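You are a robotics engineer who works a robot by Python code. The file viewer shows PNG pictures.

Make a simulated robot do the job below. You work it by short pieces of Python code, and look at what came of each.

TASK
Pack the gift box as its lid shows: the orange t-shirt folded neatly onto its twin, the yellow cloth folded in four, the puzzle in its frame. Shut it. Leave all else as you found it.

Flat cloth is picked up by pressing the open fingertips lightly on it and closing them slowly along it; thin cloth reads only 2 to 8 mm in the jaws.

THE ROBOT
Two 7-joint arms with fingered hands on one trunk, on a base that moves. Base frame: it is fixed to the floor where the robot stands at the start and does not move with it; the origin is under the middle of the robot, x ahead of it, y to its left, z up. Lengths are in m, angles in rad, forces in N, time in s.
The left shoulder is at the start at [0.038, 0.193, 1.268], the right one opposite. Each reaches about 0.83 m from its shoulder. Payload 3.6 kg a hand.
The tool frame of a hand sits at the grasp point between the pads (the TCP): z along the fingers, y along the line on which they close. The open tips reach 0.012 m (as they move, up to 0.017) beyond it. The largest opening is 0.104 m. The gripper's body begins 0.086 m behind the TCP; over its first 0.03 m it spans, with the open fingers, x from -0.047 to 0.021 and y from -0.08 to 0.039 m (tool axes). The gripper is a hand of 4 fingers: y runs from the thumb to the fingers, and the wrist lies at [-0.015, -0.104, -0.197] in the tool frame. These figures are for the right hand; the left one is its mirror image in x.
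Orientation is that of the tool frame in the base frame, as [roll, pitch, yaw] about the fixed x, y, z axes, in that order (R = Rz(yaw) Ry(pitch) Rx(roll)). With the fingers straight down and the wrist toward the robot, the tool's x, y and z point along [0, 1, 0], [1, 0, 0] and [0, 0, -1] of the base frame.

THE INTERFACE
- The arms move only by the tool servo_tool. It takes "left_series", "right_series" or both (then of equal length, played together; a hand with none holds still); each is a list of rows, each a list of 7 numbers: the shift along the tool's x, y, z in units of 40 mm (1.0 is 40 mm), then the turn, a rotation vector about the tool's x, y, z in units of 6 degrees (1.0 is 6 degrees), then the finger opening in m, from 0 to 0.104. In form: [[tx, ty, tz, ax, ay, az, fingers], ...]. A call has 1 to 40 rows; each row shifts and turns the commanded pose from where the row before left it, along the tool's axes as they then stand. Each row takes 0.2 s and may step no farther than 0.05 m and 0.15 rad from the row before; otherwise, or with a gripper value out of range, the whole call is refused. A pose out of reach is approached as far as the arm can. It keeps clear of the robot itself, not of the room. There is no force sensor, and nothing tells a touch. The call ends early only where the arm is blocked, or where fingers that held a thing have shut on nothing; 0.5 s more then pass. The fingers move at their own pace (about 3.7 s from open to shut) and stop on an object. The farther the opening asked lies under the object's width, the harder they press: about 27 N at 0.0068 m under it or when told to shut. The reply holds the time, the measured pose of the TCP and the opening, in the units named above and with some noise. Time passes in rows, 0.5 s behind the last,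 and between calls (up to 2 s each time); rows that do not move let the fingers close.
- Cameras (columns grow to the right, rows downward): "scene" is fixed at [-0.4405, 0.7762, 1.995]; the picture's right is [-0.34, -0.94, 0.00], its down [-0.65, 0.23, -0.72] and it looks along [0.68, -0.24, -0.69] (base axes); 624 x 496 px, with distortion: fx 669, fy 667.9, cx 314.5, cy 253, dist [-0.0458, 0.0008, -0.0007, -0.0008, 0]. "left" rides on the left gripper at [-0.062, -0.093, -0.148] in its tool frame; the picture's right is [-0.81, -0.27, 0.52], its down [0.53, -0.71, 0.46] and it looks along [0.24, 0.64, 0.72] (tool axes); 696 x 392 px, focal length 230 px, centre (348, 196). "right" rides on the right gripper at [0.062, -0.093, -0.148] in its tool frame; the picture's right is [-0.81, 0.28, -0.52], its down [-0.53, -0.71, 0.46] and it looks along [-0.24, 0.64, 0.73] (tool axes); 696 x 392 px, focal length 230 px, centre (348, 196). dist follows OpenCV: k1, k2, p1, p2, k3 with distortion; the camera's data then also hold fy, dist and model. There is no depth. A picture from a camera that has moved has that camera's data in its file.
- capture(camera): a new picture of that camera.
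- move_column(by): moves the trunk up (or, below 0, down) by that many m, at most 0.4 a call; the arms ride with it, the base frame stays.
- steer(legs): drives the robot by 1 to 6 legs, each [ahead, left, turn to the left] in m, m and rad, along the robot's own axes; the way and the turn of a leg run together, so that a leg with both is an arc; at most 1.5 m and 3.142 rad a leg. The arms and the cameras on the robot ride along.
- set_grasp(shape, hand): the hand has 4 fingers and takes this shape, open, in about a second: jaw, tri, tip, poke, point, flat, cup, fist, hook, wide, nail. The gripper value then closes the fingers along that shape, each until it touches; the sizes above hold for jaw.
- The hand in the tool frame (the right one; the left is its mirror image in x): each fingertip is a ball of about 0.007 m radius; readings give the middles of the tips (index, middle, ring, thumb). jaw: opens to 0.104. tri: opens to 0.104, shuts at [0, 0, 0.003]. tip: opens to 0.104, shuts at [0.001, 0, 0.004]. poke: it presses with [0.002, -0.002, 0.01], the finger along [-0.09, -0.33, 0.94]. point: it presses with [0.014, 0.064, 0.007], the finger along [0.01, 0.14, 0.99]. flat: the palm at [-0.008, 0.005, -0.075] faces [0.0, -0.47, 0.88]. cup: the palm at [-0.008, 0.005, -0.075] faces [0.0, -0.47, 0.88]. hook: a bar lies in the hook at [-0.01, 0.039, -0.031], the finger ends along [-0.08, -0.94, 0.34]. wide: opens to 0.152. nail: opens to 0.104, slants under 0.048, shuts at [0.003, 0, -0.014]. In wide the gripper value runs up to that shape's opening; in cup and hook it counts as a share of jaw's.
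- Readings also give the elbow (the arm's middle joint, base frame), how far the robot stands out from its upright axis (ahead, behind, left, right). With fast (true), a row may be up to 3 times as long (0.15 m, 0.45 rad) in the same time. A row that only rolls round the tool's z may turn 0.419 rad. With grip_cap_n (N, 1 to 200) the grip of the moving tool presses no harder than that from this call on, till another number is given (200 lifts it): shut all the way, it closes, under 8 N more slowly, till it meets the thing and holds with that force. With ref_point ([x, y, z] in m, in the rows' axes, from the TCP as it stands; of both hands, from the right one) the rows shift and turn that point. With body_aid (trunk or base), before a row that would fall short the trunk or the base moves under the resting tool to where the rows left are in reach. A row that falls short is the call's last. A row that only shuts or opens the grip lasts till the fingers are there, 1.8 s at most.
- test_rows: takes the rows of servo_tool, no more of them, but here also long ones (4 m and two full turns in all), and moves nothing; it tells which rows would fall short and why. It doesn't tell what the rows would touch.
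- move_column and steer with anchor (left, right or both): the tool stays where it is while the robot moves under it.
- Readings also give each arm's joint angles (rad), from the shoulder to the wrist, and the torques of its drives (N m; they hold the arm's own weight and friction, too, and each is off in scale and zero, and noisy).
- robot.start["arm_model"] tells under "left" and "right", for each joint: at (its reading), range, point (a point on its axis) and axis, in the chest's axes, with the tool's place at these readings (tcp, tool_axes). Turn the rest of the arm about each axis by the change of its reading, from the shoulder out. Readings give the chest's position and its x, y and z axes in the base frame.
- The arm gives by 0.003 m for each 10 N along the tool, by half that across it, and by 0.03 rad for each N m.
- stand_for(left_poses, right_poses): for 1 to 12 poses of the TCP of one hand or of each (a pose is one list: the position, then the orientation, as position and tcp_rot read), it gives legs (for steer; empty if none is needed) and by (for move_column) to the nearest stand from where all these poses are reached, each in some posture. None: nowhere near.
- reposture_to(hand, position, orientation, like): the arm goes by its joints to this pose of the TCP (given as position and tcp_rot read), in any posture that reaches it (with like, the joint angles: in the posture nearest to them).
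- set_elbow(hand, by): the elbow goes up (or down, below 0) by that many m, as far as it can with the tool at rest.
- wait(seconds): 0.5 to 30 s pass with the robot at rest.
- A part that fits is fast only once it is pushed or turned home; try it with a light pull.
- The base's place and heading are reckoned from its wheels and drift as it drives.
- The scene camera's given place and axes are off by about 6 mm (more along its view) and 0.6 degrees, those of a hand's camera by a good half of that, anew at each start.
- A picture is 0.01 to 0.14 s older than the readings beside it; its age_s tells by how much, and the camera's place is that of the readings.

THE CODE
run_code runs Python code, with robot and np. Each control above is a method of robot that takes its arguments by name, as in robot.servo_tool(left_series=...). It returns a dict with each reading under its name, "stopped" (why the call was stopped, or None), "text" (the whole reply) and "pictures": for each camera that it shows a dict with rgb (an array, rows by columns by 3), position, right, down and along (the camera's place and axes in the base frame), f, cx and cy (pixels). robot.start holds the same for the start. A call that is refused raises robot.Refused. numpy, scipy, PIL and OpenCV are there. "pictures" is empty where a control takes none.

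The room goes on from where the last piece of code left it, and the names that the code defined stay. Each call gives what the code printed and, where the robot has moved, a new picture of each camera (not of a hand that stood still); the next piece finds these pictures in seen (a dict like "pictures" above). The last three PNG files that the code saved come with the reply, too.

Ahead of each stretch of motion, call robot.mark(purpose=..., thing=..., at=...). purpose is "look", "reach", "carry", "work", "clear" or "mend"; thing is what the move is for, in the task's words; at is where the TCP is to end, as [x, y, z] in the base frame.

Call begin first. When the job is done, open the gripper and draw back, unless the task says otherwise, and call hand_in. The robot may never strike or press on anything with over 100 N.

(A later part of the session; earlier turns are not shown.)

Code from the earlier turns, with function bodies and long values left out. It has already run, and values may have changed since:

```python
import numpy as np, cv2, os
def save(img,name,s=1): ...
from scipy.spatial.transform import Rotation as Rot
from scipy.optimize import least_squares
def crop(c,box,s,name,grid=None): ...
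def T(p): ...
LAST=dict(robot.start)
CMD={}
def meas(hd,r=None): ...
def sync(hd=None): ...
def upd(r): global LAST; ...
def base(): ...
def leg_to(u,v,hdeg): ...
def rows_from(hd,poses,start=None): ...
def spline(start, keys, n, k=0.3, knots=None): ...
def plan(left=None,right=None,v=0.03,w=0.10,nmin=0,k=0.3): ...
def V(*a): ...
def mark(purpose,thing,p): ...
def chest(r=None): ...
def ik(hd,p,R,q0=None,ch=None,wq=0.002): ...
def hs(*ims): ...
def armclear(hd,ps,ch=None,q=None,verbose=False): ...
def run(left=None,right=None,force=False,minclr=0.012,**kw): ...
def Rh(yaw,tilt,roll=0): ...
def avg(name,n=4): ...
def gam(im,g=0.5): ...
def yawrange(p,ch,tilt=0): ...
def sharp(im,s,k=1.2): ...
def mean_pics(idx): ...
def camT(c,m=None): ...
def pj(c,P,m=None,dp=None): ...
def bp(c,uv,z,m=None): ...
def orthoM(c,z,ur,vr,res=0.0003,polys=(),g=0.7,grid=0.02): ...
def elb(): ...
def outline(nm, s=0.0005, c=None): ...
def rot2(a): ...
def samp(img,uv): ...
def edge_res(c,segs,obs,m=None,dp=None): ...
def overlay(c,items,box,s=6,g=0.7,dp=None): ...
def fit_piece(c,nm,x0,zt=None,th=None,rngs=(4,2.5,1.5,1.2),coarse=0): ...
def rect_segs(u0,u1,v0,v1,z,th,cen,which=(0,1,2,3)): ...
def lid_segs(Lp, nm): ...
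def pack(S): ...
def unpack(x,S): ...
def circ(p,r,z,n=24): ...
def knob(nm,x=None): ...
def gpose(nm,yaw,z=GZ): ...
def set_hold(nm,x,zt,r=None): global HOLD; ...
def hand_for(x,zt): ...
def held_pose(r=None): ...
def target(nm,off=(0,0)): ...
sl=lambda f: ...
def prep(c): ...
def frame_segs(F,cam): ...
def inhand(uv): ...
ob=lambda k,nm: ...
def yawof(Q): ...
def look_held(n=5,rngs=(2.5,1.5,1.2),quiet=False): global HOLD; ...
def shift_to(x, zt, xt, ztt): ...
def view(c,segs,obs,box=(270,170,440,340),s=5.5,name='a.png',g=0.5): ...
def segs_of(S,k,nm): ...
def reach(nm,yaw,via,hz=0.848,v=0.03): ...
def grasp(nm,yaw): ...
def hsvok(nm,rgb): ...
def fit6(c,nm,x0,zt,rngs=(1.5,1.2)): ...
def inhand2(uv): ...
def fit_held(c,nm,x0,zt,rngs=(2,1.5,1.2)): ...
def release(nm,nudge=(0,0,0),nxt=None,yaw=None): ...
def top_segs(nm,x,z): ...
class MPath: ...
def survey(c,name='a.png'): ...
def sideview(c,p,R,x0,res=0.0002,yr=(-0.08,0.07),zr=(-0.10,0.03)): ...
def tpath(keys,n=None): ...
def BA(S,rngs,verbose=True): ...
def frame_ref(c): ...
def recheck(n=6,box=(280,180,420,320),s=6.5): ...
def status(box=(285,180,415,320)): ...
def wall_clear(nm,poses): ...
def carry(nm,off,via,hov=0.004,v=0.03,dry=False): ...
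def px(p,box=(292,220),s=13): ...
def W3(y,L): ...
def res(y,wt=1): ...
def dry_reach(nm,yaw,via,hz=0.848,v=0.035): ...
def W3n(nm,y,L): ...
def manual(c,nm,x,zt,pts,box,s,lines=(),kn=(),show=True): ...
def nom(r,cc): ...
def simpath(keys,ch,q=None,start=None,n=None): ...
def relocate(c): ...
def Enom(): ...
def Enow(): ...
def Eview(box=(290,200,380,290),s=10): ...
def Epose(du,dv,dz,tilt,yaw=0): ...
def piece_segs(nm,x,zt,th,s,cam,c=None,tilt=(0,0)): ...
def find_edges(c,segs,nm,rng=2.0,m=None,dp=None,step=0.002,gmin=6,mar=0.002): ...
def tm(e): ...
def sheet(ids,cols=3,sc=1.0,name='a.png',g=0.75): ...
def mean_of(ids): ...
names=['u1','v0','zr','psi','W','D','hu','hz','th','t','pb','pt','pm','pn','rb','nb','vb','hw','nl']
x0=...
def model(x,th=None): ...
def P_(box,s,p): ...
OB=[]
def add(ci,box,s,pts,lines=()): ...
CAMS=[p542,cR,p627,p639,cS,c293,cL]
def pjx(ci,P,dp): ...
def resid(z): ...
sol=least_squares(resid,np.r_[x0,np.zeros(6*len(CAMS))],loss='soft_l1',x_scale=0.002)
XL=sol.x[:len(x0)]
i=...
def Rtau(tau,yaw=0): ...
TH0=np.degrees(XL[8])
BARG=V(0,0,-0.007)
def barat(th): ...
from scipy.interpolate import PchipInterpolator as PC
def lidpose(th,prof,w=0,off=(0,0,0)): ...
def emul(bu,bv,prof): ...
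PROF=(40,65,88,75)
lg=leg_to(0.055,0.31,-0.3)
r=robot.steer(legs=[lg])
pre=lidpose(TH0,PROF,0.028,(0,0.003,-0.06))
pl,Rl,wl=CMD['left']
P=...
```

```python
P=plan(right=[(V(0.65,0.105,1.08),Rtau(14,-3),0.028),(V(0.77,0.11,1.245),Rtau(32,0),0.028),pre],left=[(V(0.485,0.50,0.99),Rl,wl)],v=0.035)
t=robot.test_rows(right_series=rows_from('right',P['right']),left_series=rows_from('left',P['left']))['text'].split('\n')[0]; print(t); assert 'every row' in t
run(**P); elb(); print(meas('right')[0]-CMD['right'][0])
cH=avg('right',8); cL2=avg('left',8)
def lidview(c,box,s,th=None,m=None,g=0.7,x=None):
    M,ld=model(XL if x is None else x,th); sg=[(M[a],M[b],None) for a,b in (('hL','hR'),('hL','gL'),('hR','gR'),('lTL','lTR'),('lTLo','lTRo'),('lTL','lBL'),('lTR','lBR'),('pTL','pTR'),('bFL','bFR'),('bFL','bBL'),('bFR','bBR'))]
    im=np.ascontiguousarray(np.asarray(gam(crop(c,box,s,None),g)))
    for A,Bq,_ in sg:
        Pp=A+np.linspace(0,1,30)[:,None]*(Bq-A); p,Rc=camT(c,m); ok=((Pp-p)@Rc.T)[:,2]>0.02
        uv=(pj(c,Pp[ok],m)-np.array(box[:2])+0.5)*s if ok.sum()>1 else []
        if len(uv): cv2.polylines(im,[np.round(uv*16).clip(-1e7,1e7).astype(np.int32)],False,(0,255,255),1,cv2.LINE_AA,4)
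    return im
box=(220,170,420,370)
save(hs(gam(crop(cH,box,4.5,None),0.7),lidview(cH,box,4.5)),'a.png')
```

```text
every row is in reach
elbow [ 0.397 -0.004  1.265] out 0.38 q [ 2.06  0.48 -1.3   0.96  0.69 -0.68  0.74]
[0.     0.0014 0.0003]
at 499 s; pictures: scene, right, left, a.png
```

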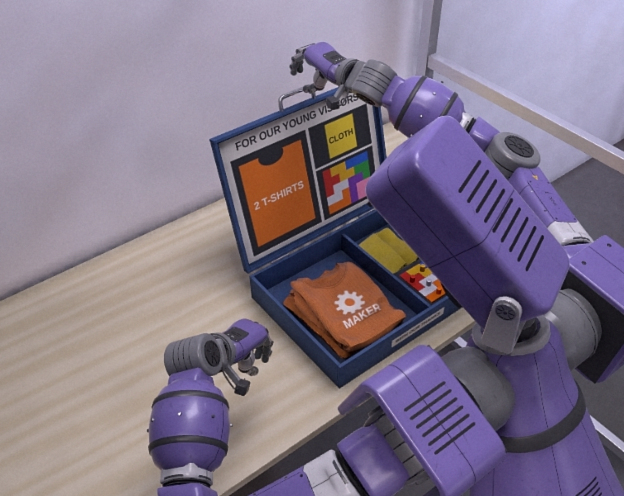

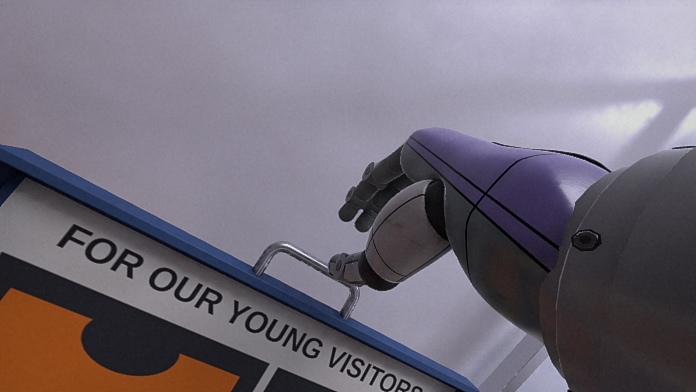

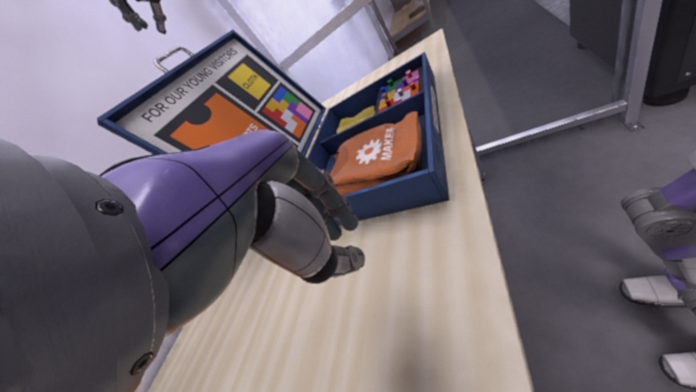

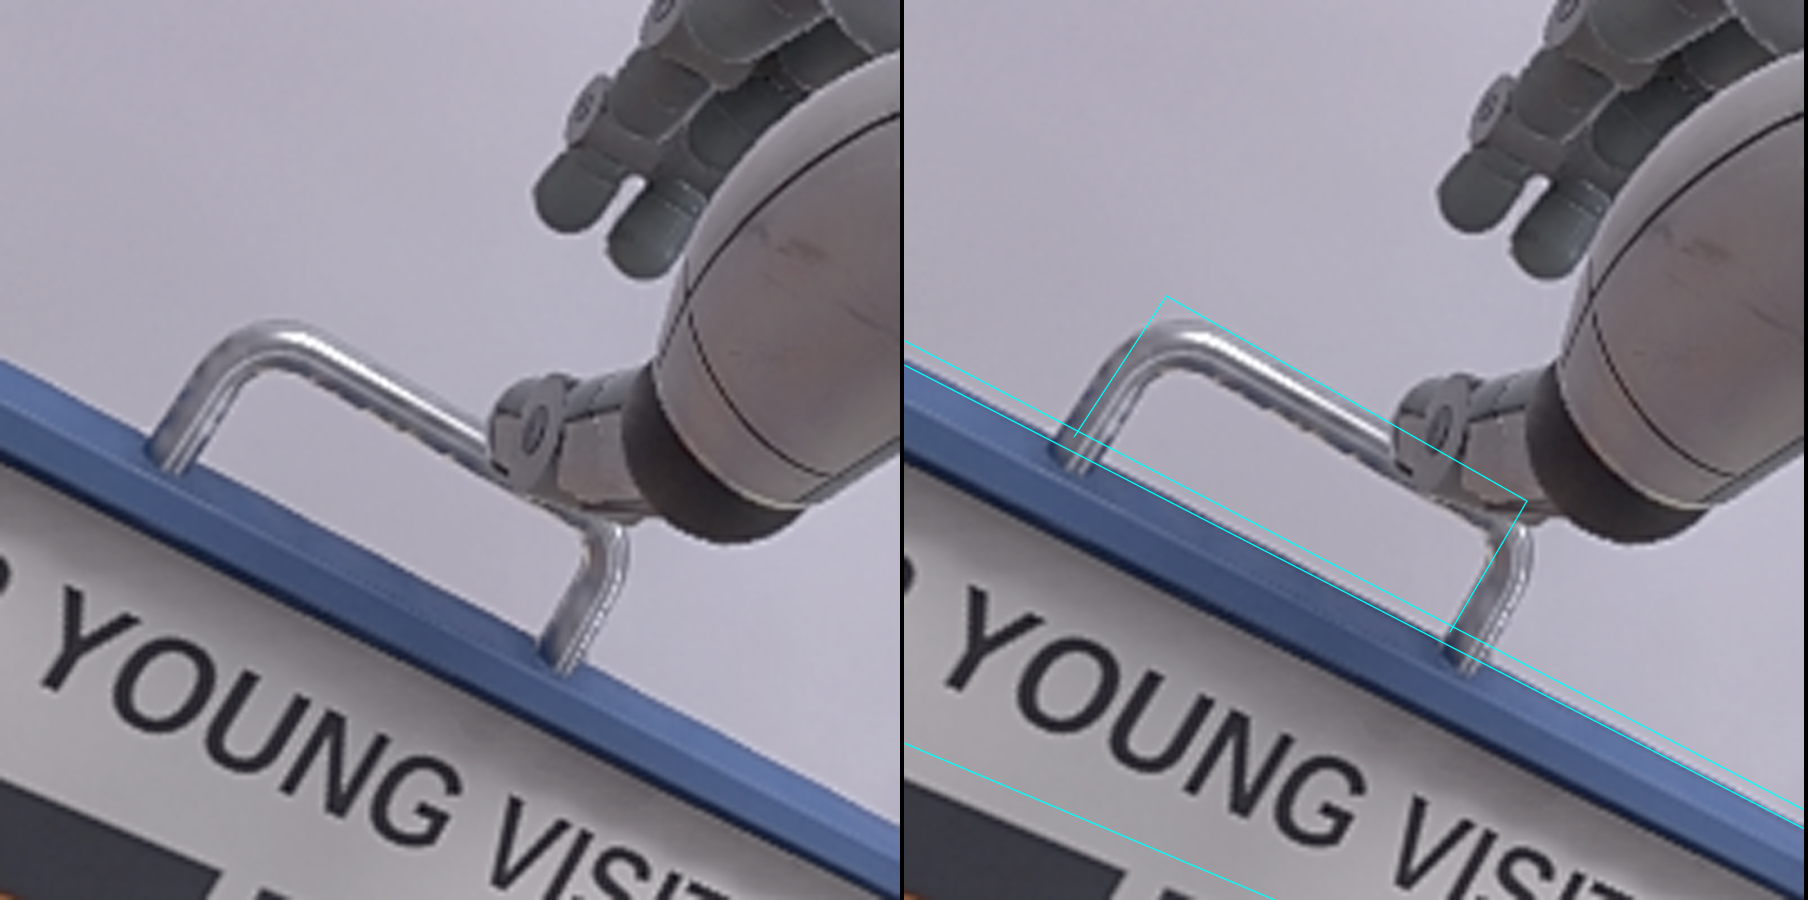

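```python
save(hs(gam(crop(cL2,(90,20,270,140),5.5,None),0.8),gam(crop(cL2,(290,40,470,230),3.47,None),0.7)),'a.png')
save(hs(gam(crop(cH,(0,130,110,310),4.5,None),0.6),gam(crop(cH,(400,320,520,392),8,None),0.6)),'b.png')
```

```text
at 499 s; pictures: a.png, b.png
```

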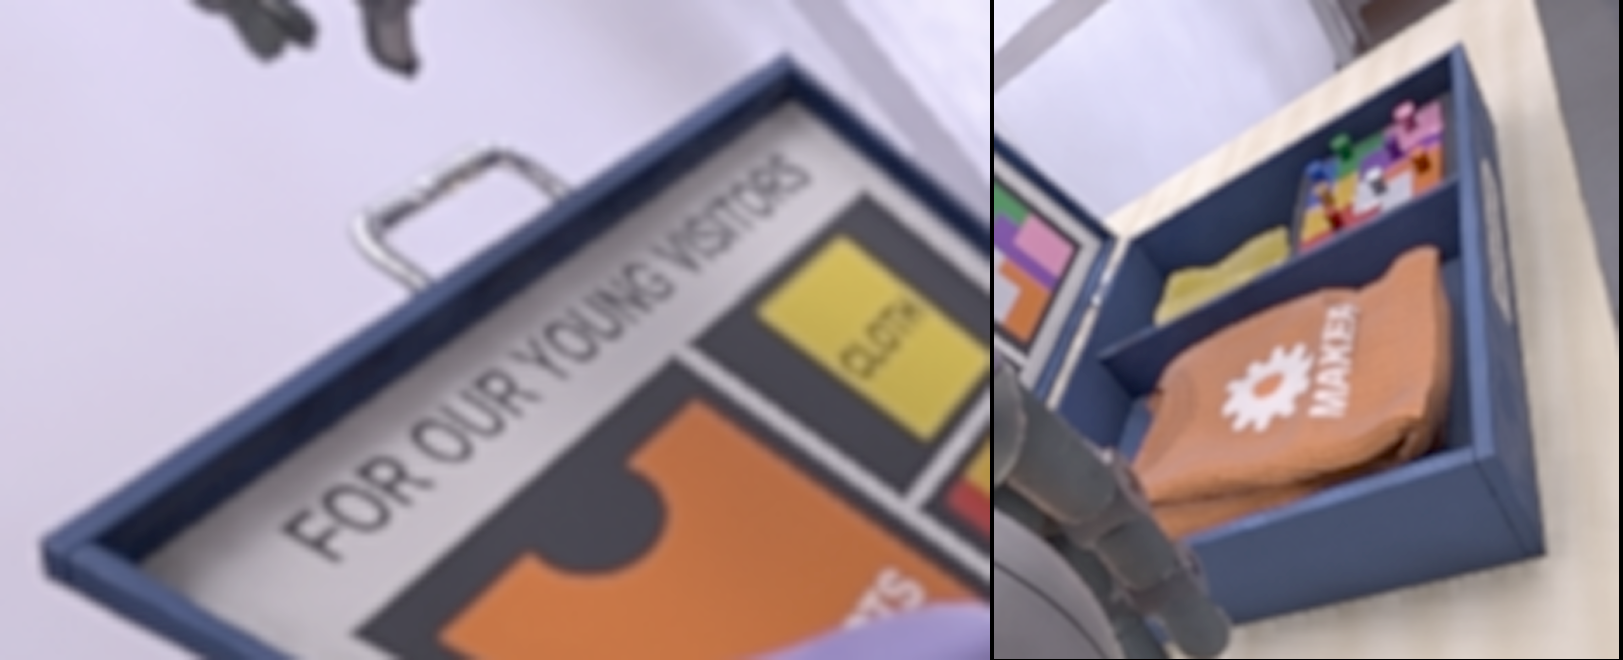

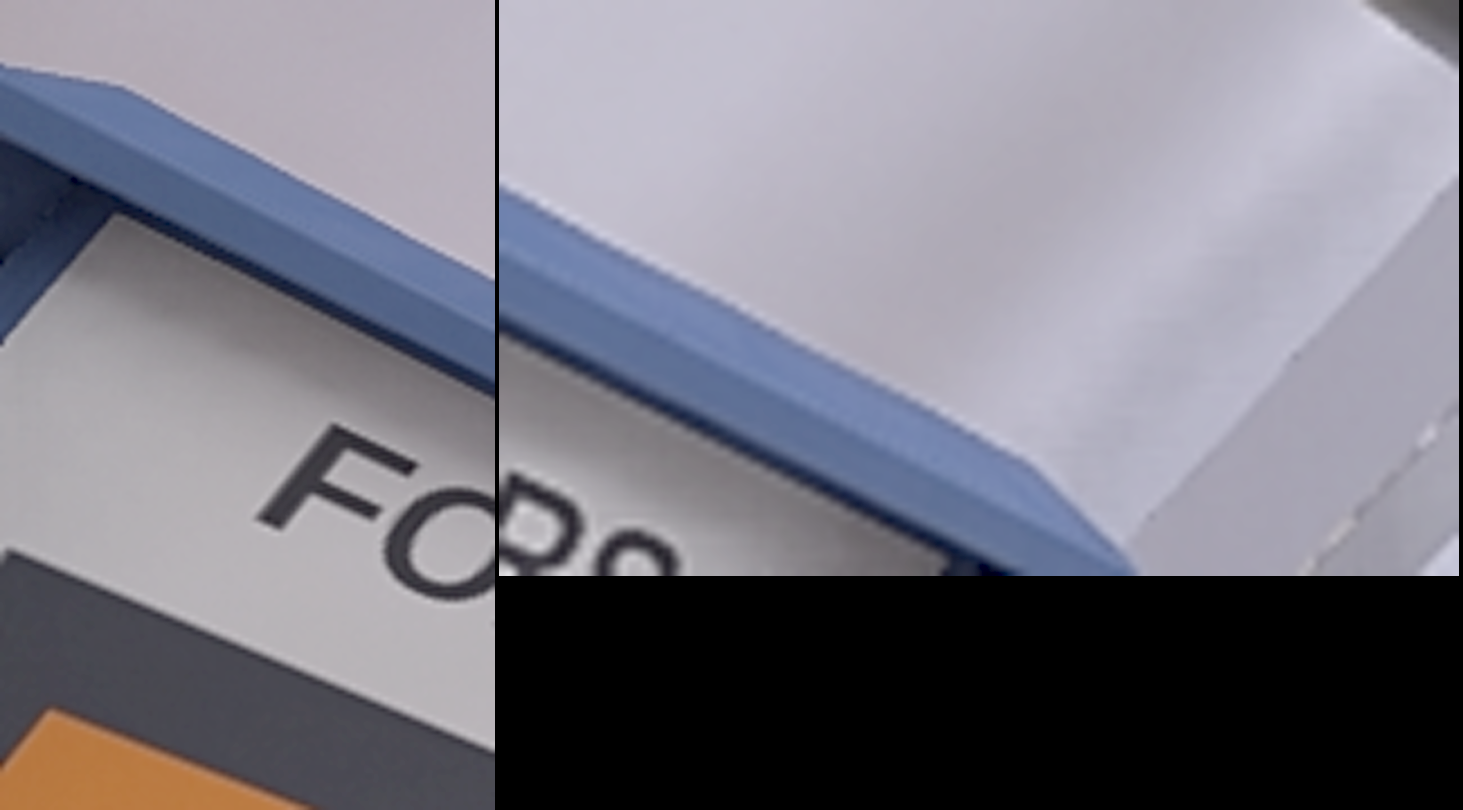

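```python
OB=[o for o in OB if not(o[0] in(0,1) and o[1] in('lBR','lBRo')) and not(o[0]==4 and o[1]=='lTL')]
add(0,(250,0),5.5,dict(lBR=(688,502))); add(1,(280,50),7.15,dict(lBR=(627,505)))
CAMS=CAMS[:7]+[cH,cL2]
add(7,(220,170),4.5,dict(gL=(172,457),gR=(563,657)),[('hL','gL',(205,400)),('hR','gR',(590,598)),('hL','hR',(340,370)),('hL','hR',(460,440)),('lTLo','lTRo',(0,360)),('lTLo','lTRo',(900,828)),('lTL','lTR',(0,412)),('lTL','lTR',(900,865)),('pTL','pTR',(0,778)),('pTL','pTR',(222,872))])
add(7,(0,130),4.5,dict(lTLo=(124,87),pTL=(7,547)),[('lTL','lTR',(0,70))])
add(7,(400,320),8,dict(lTRo=(1032-499,462)),[('lTL','lTR',(1130-499,568))])
add(8,(90,20),5.5,dict(lTR=(786,52),lTL=(42,545),hR=(492,147),hL=(350,222),pTR=(864,191),pTL=(353,633)),[('hL','gL',(418,285)),('hR','gR',(562,195))])
add(8,(290,40),3.47,dict(bFR=(1461-994,42),bFL=(1494-994,455),bFLb=(1546-994,555),bBR=(1128-994,236)))
_model=model
def model(x,th=None):
    M,ld=_model(x,th); M['bFLb']=np.r_[M['bFL'][:2],0.802]; return M,ld
SG=np.array([[.0005]*3+[.001]*3]*4+[[.012]*3+[.012]*3,[.006]*3+[.01]*3,[.003]*3+[.007]*3,[.0007]*3+[.0015]*3,[.003]*3+[.007]*3])
def pjx(ci,P,dp,od=np.zeros(3)):
    c=CAMS[ci]; P=np.atleast_2d(P)
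    if ci in (0,1,2,3,6): P=(P-V(0.6,0.1,0))@Rot.from_euler('z',od[2]).as_matrix().T+V(0.6+od[0],0.1+od[1],0)
    p,Rc=camT(c,None if ci in(0,1,2,3,7) else np.zeros(6)); p=p+dp[:3]; Rc=Rc@Rot.from_rotvec(dp[3:]).as_matrix().T
    Q=(P-p)@Rc.T; a,b=Q[:,0]/Q[:,2],Q[:,1]/Q[:,2]
    if ci==4:
        r2=a*a+b*b; k=1-0.0458*r2+0.0008*r2*r2; a,b=a*k+2*-0.0007*a*b-0.0008*(r2+2*a*a),b*k-0.0007*(r2+2*b*b)+2*-0.0008*a*b
        return np.c_[669*a+314.5,667.9*b+253]
    return np.c_[c['f']*a+c['cx'],c['f']*b+c['cy']]
NX=len(x0)
def resid(z):
    x=z[:NX]; od=z[NX:NX+3]; dps=z[NX+3:].reshape(-1,6); M,_=model(x); r=[]
    for ci,a,b,p in OB:
        if b is None: r+=list((pjx(ci,M[a],dps[ci],od)[0]-p)/0.5)
        else:
            A,Bq=pjx(ci,[M[a],M[b]],dps[ci],od); t=(Bq-A)/np.linalg.norm(Bq-A); r.append((t[0]*(p-A)[1]-t[1]*(p-A)[0])/0.5)
    return np.r_[r,(dps/SG).ravel(),(x-x0)/0.03,od/[.005,.005,.008],(dps[6]-dps[8])/([.001]*3+[.002]*3)]
sol=least_squares(resid,np.r_[XL,np.zeros(3+6*len(CAMS))],loss='soft_l1',x_scale=0.002); XL=sol.x[:NX]
sd=np.sqrt(np.diag(np.linalg.inv(sol.jac.T@sol.jac)))
for n_,a,s_ in zip(names,XL,sd): print(n_,round(a,4),'+-',round(s_,4),end=' | ')
print('\nth',np.degrees(XL[8]),'psi',np.degrees(XL[3]),'odo',(sol.x[NX:NX+3]*[1000,1000,57.3]).round(1)); DPS=sol.x[NX+3:].reshape(-1,6); print((DPS*[1000,1000,1000,57.3,57.3,57.3]).round(1))
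i=0
for ci,a,b,p in OB:
    n=2 if b is None else 1; r=sol.fun[i:i+n]*0.5; i+=n
    if np.abs(r).max()>0.9: print(ci,a,b,r.round(1))
M,_=model(XL); print({k:v.round(4) for k,v in M.items() if k in('bar','hR','hL','gR','H0','H1','lTR','lTRo','bFR','bFL')}); print('closed bar',model(XL,0)[0]['bar'])
TH0=np.degrees(XL[8]); save(lidview(cH,(220,170,420,370),4.5),'a.png')
```

```text
u1 0.7835 +- 0.0013 | v0 -0.119 +- 0.0012 | zr 0.875 +- 0.0006 | psi 0.0017 +- 0.002 | W 0.4518 +- 0.0013 | D 0.3349 +- 0.0008 | hu 0.0037 +- 0.0003 | hz 0.0006 +- 0.0004 | th 1.8375 +- 0.0035 | t 0.0195 +- 0.0008 | pb 0.026 +- 0.0004 | pt 0.2714 +- 0.0007 | pm 0.0311 +- 0.0003 | pn 0.0135 +- 0.0007 | rb 0.3661 +- 0.0009 | nb 0.0073 +- 0.0012 | vb 0.2265 +- 0.0009 | hw 0.0448 +- 0.0004 | nl 0.0114 +- 0.0012 | 
th 105.27943043078072 psi 0.095387888637358 odo [3.4 1.  0. ]
[[-0.1 -0.3 -0.2 -0.   0.  -0. ]
 [-0.1 -0.  -0.2 -0.   0.  -0. ]
 [-0.   0.3 -0.2 -0.   0.   0. ]
 [ 0.1  0.   0.2  0.  -0.  -0. ]
 [ 1.4 -1.  -0.4  0.3  0.1 -0. ]
 [ 0.6 -3.1 -3.2  0.3  0.2 -0.2]
 [ 1.3 -0.4 -1.   0.4  0.3 -0.2]
 [ 0.3  0.   0.6 -0.2 -0.   0. ]
 [ 0.7 -0.3 -0.6  0.5  0.3 -0.2]]
0 H0 H1 [1.4]
3 bBL None [0.3 1. ]
4 lBR None [1.1 0.5]
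4 bFRb None [-0.9 -0.6]
5 hR None [ 1.4 -1.2]
7 gL None [-1.2  0.7]
7 gR None [-3.1  0.2]
7 lTL lTR [2.5]
7 lTL lTR [1.2]
8 hR None [ 1.3 -0.5]
8 hL None [0.  1.6]
{'bFR': array([ 0.4486, -0.1196,  0.875 ]), 'bFL': array([0.4478, 0.3322, 0.875 ]), 'lTR': array([ 0.8758, -0.1189,  1.2025]), 'lTRo': array([ 0.8947, -0.1188,  1.1973]), 'hR': array([0.8908, 0.0629, 1.2306]), 'hL': array([0.8906, 0.1524, 1.2306]), 'gR': array([0.8866, 0.0629, 1.1994]), 'H0': array([ 0.7872, -0.119 ,  0.8756]), 'H1': array([0.7865, 0.3328, 0.8756]), 'bar': array([0.8907, 0.1077, 1.2306])}
closed bar [0.417  0.1069 0.8823]
at 499 s; pictures: a.png
```

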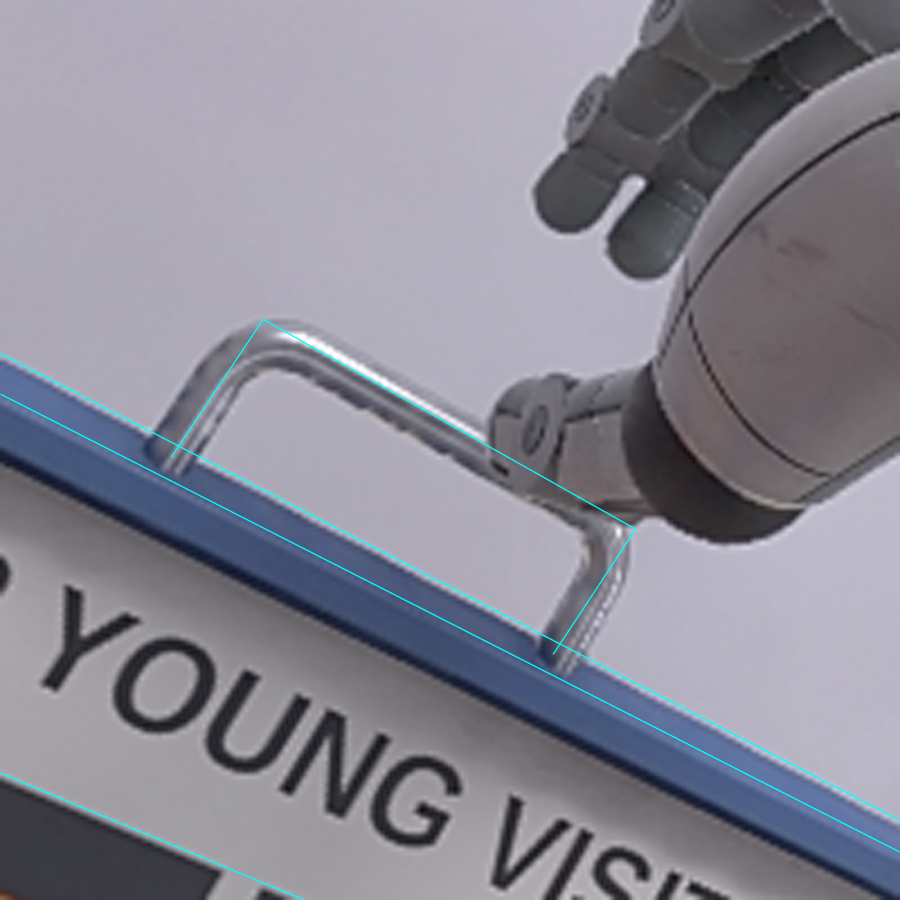

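```python
_r0=resid
wts=np.concatenate([np.full(2 if b is None else 1,0.25 if (b is None and a in('hR','hL')) else 1.0) for ci,a,b,p in OB])
def resid2(z):
    r=_r0(z); r[:len(wts)]*=wts; return np.r_[r,(z[14+1]-z[18])/0.0003]
sol=least_squares(resid2,sol.x,loss='soft_l1',x_scale=0.002); XL=sol.x[:NX]; TH0=np.degrees(XL[8]); M,_=model(XL)
print(dict(zip(names,XL.round(4))),TH0,M['bar'],barat(0),M['H0'])
save(lidview(cH,(220,170,420,370),4.5),'a.png')
e=meas('right')[0]-CMD['right'][0]; print(e)
g=lidpose(TH0,PROF,0.026,(0,0.004,0)); 
for nm,tp in (('thumb',V(0,-0.020,0.003)),('finger',V(0,0.020,0.004))):
    w_=g[0]+g[1]@tp; rad=(M['bar']-np.r_[M['H0'][0],M['bar'][1],M['H0'][2]]); rad/=np.linalg.norm(rad); print(nm,'radial',((w_-M['bar'])@rad*1000).round(1),'dist to bar',np.linalg.norm((w_-M['bar'])[[0,2]]).round(4))
arc=[lidpose(th,PROF,0.0) for th in np.linspace(TH0,0,31)]
ps=spline(CMD['right'],[g],4)+arc+[lidpose(0,PROF,0.02,(0,0,-0.04))]
print(robot.test_rows(right_series=rows_from('right',ps))['text'].split('\n')[0]); print(armclear('right',ps[::3],verbose=True))
```

```text
{'u1': np.float64(0.7837), 'v0': np.float64(-0.1187), 'zr': np.float64(0.875), 'psi': np.float64(0.0012), 'W': np.float64(0.4516), 'D': np.float64(0.3349), 'hu': np.float64(0.0037), 'hz': np.float64(0.0006), 'th': np.float64(1.8365), 't': np.float64(0.0194), 'pb': np.float64(0.026), 'pt': np.float64(0.2713), 'pm': np.float64(0.031), 'pn': np.float64(0.0134), 'rb': np.float64(0.3653), 'nb': np.float64(0.0108), 'vb': np.float64(0.2258), 'hw': np.float64(0.0452), 'nl': np.float64(0.011)} 105.22486698502489 [0.8939 0.1072 1.229 ] [0.4181 0.1067 0.8858] [ 0.7874 -0.1187  0.8756]
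[0.     0.0014 0.0003]
thumb radial -18.9 dist to bar 0.0189
finger radial 14.8 dist to bar 0.0264
every row is in reach
right [0.87  0.11  1.265] q [ 2.05  0.46 -1.3   0.92  0.68 -0.66  0.74] e 0.0000 elb [0.399 0.001 1.262] clr 0.162 5
right [0.902 0.107 1.226] q [ 2.01  0.34 -1.31  0.64  0.74 -0.49  0.63] e 0.0000 elb [0.412 0.039 1.251] clr 0.115 5
right [0.855 0.107 1.235] q [ 1.9   0.56 -1.2   1.15  0.4  -0.67  0.93] e 0.0000 elb [ 0.388 -0.028  1.22 ] clr 0.159 5
right [0.788 0.107 1.241] q [ 1.75  0.76 -1.1   1.6   0.15 -0.82  1.13] e 0.0000 elb [ 0.351 -0.08   1.188] clr 0.223 5
right [0.721 0.107 1.234] q [ 1.59  0.91 -1.04  1.93 -0.08 -0.93  1.31] e 0.0000 elb [ 0.311 -0.115  1.163] clr 0.259 0
right [0.657 0.107 1.216] q [ 1.4   1.04 -1.02  2.19 -0.37 -1.02  1.49] e 0.0000 elb [ 0.269 -0.14   1.144] clr 0.249 2
right [0.597 0.107 1.186] q [ 1.18  1.13 -1.08  2.34 -0.8  -1.13  1.71] e 0.0000 elb [ 0.23  -0.156  1.128] clr 0.212 4
right [0.543 0.107 1.146] q [ 1.    1.16 -1.2   2.36 -1.24 -1.29  1.89] e 0.0000 elb [ 0.202 -0.16   1.111] clr 0.166 4
right [0.498 0.107 1.096] q [ 0.85  1.15 -1.31  2.31 -1.54 -1.44  1.99] e 0.0000 elb [ 0.183 -0.157  1.093] clr 0.142 5
right [0.463 0.107 1.038] q [ 0.73  1.11 -1.4   2.21 -1.7  -1.55  2.05] e 0.0000 elb [ 0.168 -0.15   1.073] clr 0.130 5
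right [0.439 0.107 0.974] q [ 0.65  1.04 -1.46  2.06 -1.76 -1.62  2.12] e 0.0000 elb [ 0.158 -0.138  1.051] clr 0.117 5
right [0.426 0.107 0.907] q [ 0.59  0.96 -1.49  1.91 -1.74 -1.63  2.2 ] e 0.0000 elb [ 0.151 -0.124  1.03 ] clr 0.102 5
((np.float64(0.102), 5, array([0.426, 0.107, 0.907])), np.float64(0.0))
at 499 s; pictures: scene, a.png
```

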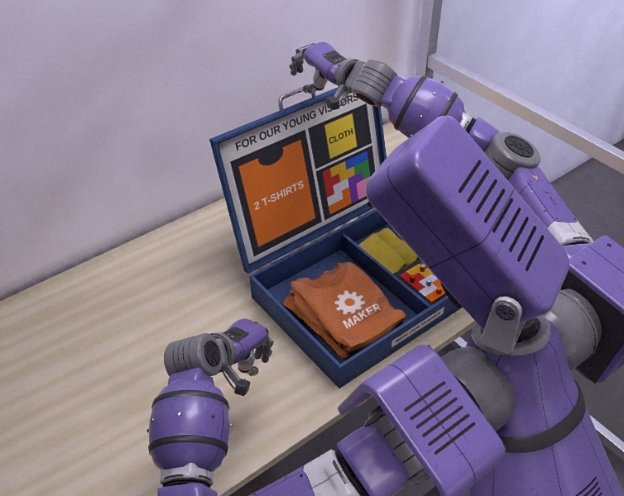

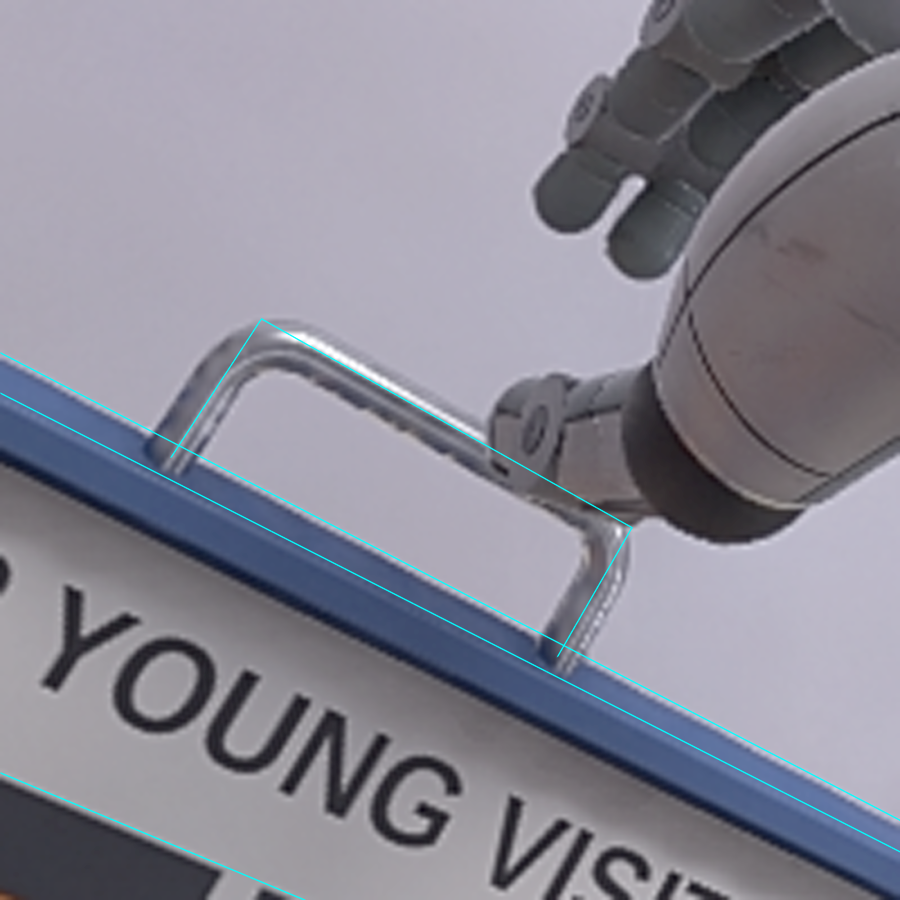

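```python
_bar=barat
def barat(th): return _bar(th)+V(-0.0006,0,-0.0013)*min(1,th/TH0)
mark('reach','lid handle of the gift box',lidpose(TH0,PROF)[0])
k1=lidpose(TH0,PROF,0.027,(0,0.003,-0.03)); k2=lidpose(TH0,PROF,0.026,(0,0.003,0))
run(right=spline(CMD['right'],[k1,k2],6)); print(meas('right')[0]-CMD['right'][0],LAST['right_fingertips'])
cH2=avg('right',8); box=(250,160,430,320)
save(hs(gam(crop(cH2,box,5,None),0.7),lidview(cH2,box,5)),'a.png')
cl=avg('left',6); save(gam(crop(cl,(120,0,240,90),9,None),0.8),'b.png')
```

```text
[0.     0.0017 0.0007] [[0.0079, 0.0197, 0.0038], [-0.0095, 0.0199, 0.0039], [-0.0248, -0.0076, -0.0564], [-0.0005, -0.0206, 0.0027]]
at 500 s; pictures: scene, right, a.png, b.png
```

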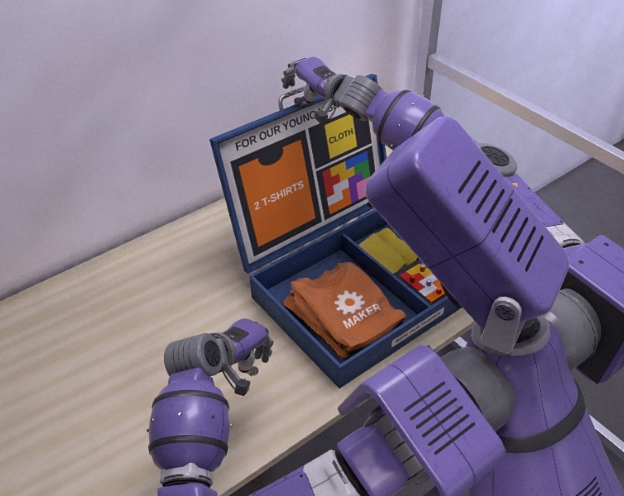

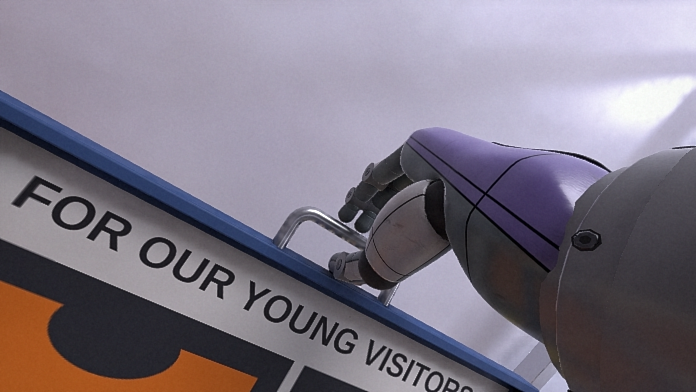

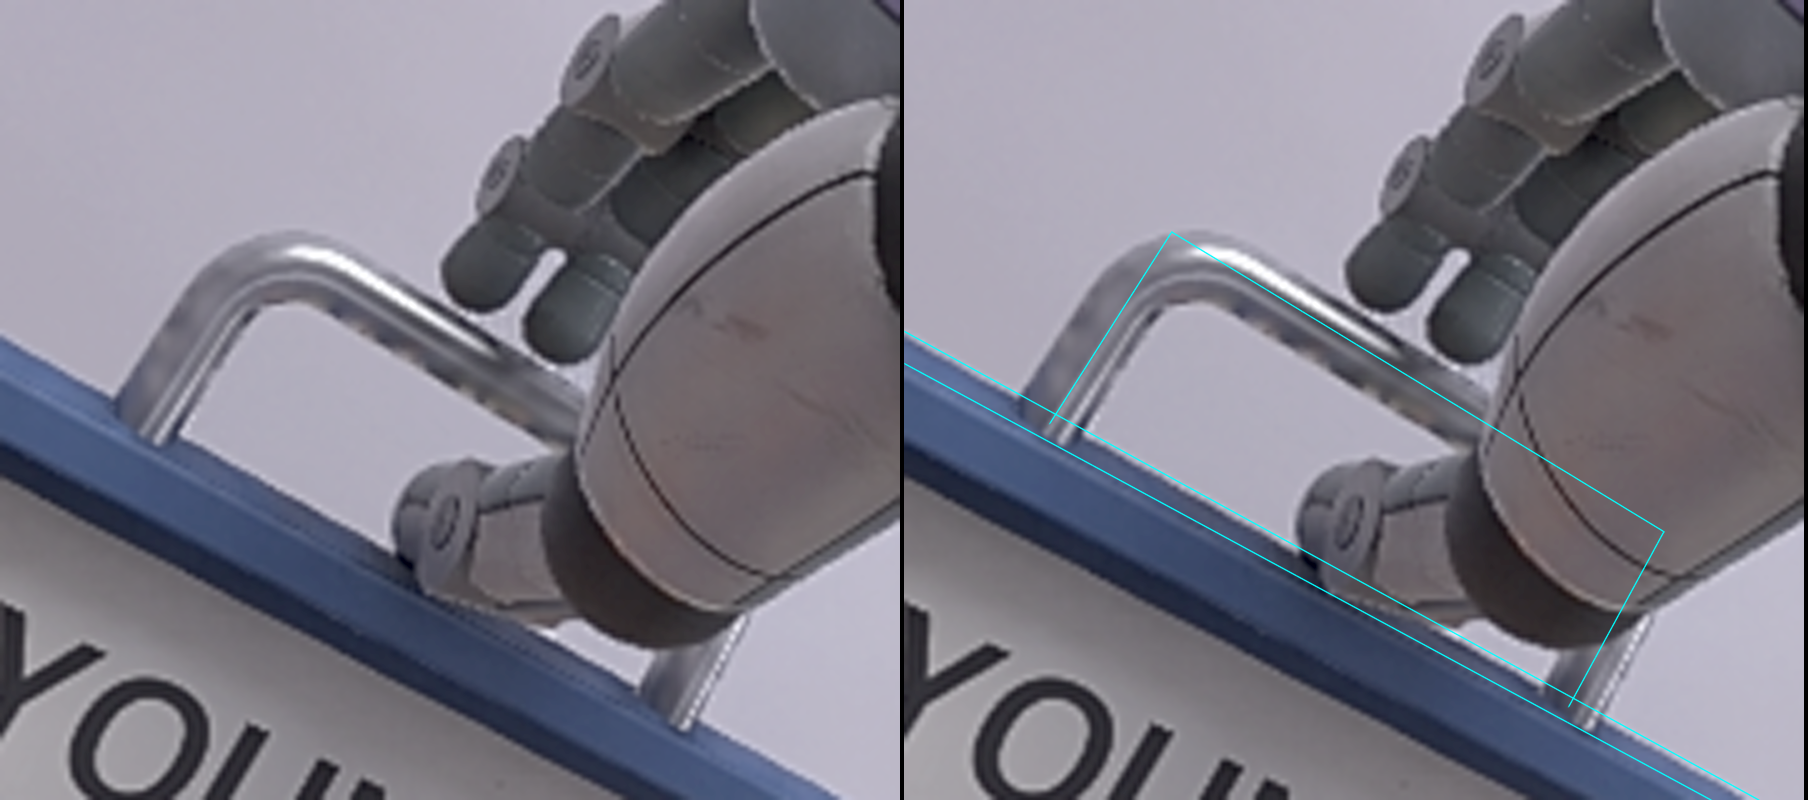

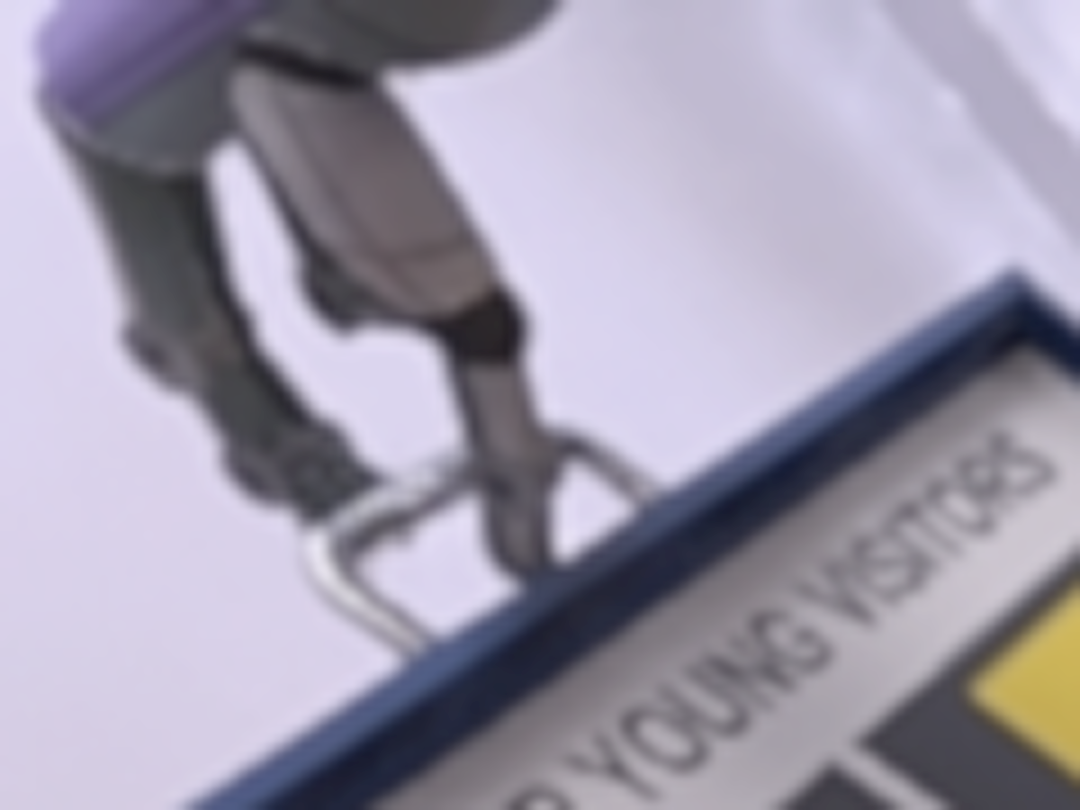

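```python
BARG=V(0,0.001,-0.007)
k=lambda oy,w:lidpose(TH0,PROF,w,(0,oy,0))
run(right=[k(0.002,0.019),k(0.0005,0.015),k(0,0.015),k(0,0.0),k(0,0.0)],grip_cap_n=12)
print(LAST['stopped'],LAST['right_width'],LAST['right_fingertips'],meas('right')[0]-CMD['right'][0])
cH3=avg('right',8); save(hs(gam(crop(cH3,box,5,None),0.7),lidview(cH3,box,5)),'a.png')
cl=avg('left',6); save(gam(crop(cl,(120,0,240,90),9,None),0.8),'b.png')
```

```text
None 0.0 [[0.0082, 0.004, 0.0034], [-0.0086, 0.0016, 0.002], [-0.0254, -0.0049, -0.0654], [0.0003, -0.0054, 0.0021]] [ 0.0005  0.0015 -0.0003]
at 503 s; pictures: scene, right, a.png, b.png
```

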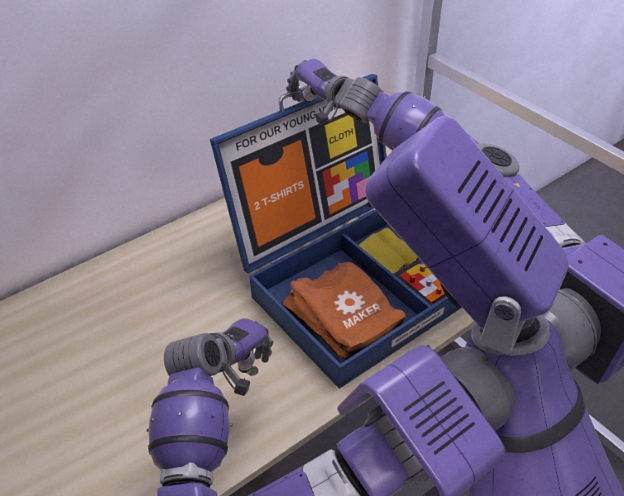

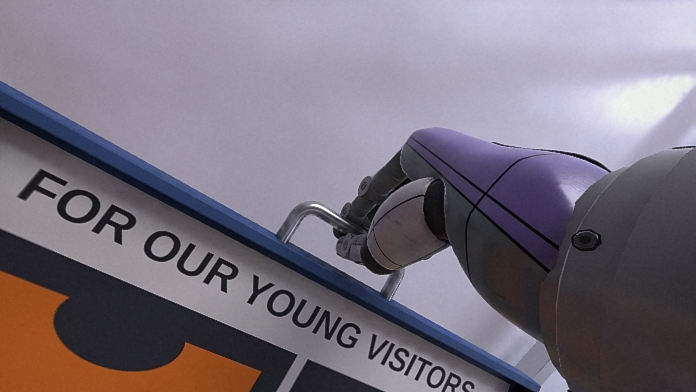

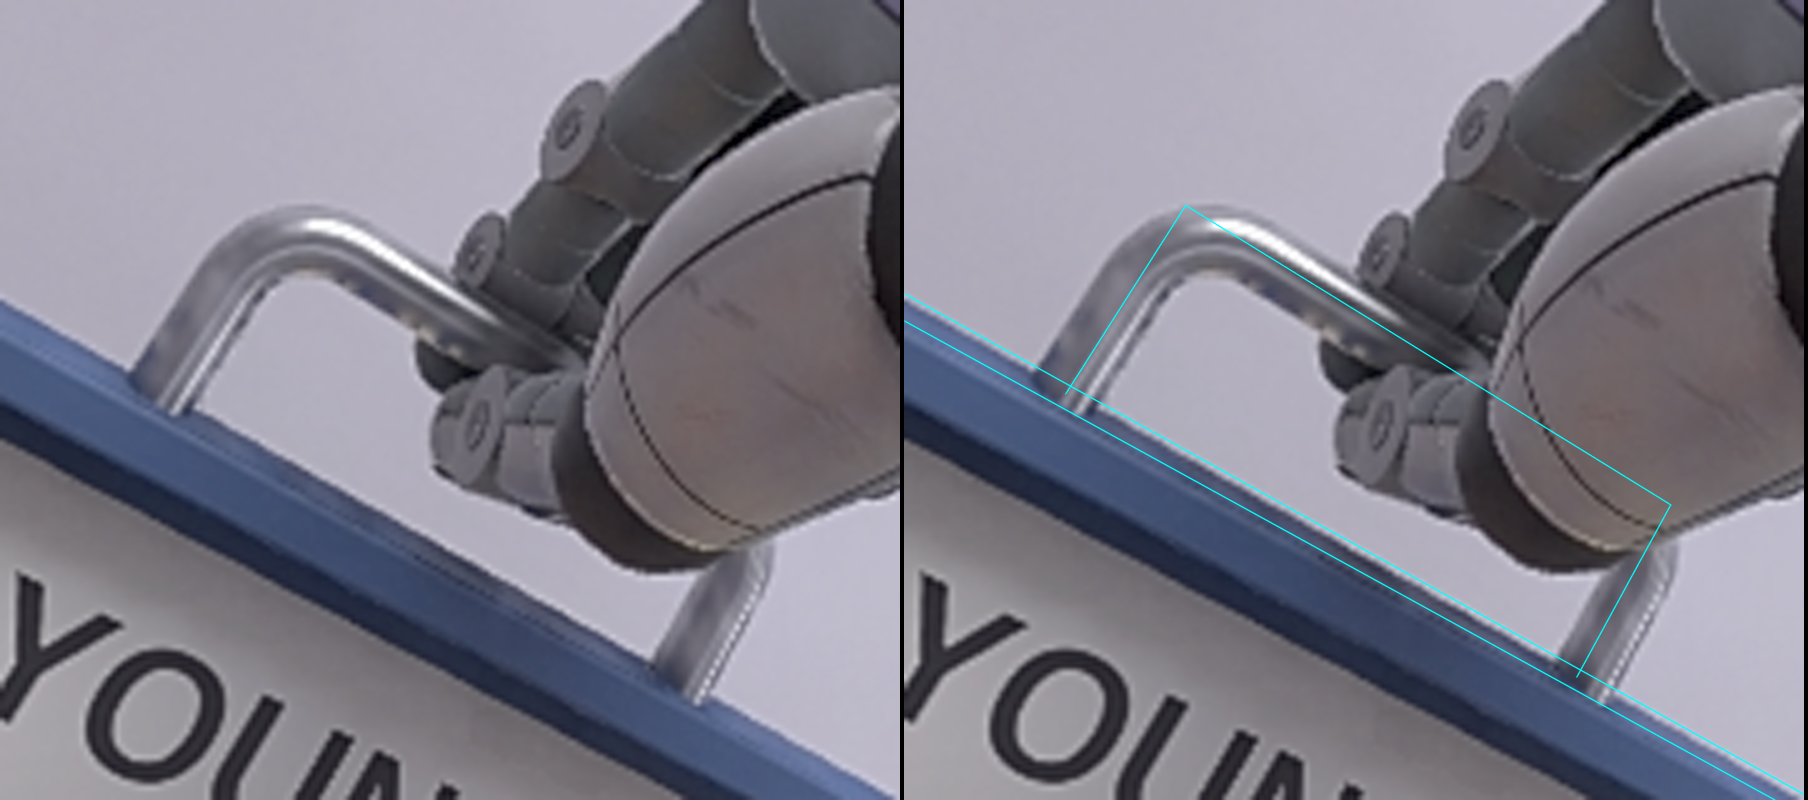

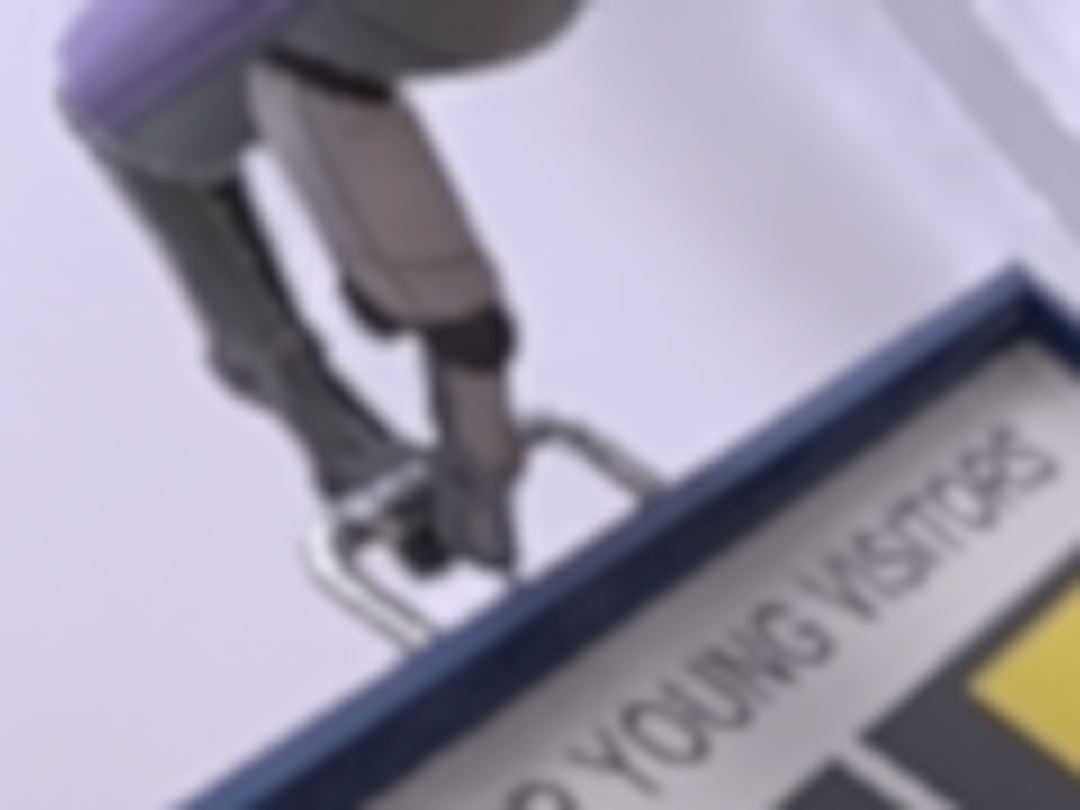

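```python
def ease(a,b,n):
    s=np.arange(1,n+1)/n; e=0.5*s+0.5*(3*s*s-2*s**3); return a+(b-a)*e
mark('work','lid of the gift box',lidpose(0,PROF)[0])
run(right=[lidpose(th,PROF,0.0) for th in ease(TH0,68,11)])
print(LAST['stopped'],LAST['right_width'],LAST['right_fingertips'],meas('right')[0]-CMD['right'][0]); elb()
cH4=avg('right',6); box=(230,150,450,330); save(hs(gam(crop(cH4,box,4,None),0.7),lidview(cH4,box,4,np.radians(68))),'a.png')
cl=avg('left',6); save(lidview(cl,(100,0,500,260),3.5,np.radians(68),m=DPS[8]*0),'b.png')
```

```text
None 0.0 [[0.0092, 0.0036, 0.0037], [-0.0076, 0.0014, 0.002], [-0.025, -0.0042, -0.0658], [0.0, -0.009, 0.0031]] [0.0014 0.0011 0.0009]
elbow [ 0.276 -0.141  1.162] out 0.52 q [ 1.53  1.05 -1.14  2.17 -0.34 -1.03  1.53]
at 506 s; pictures: scene, right, a.png, b.png
```

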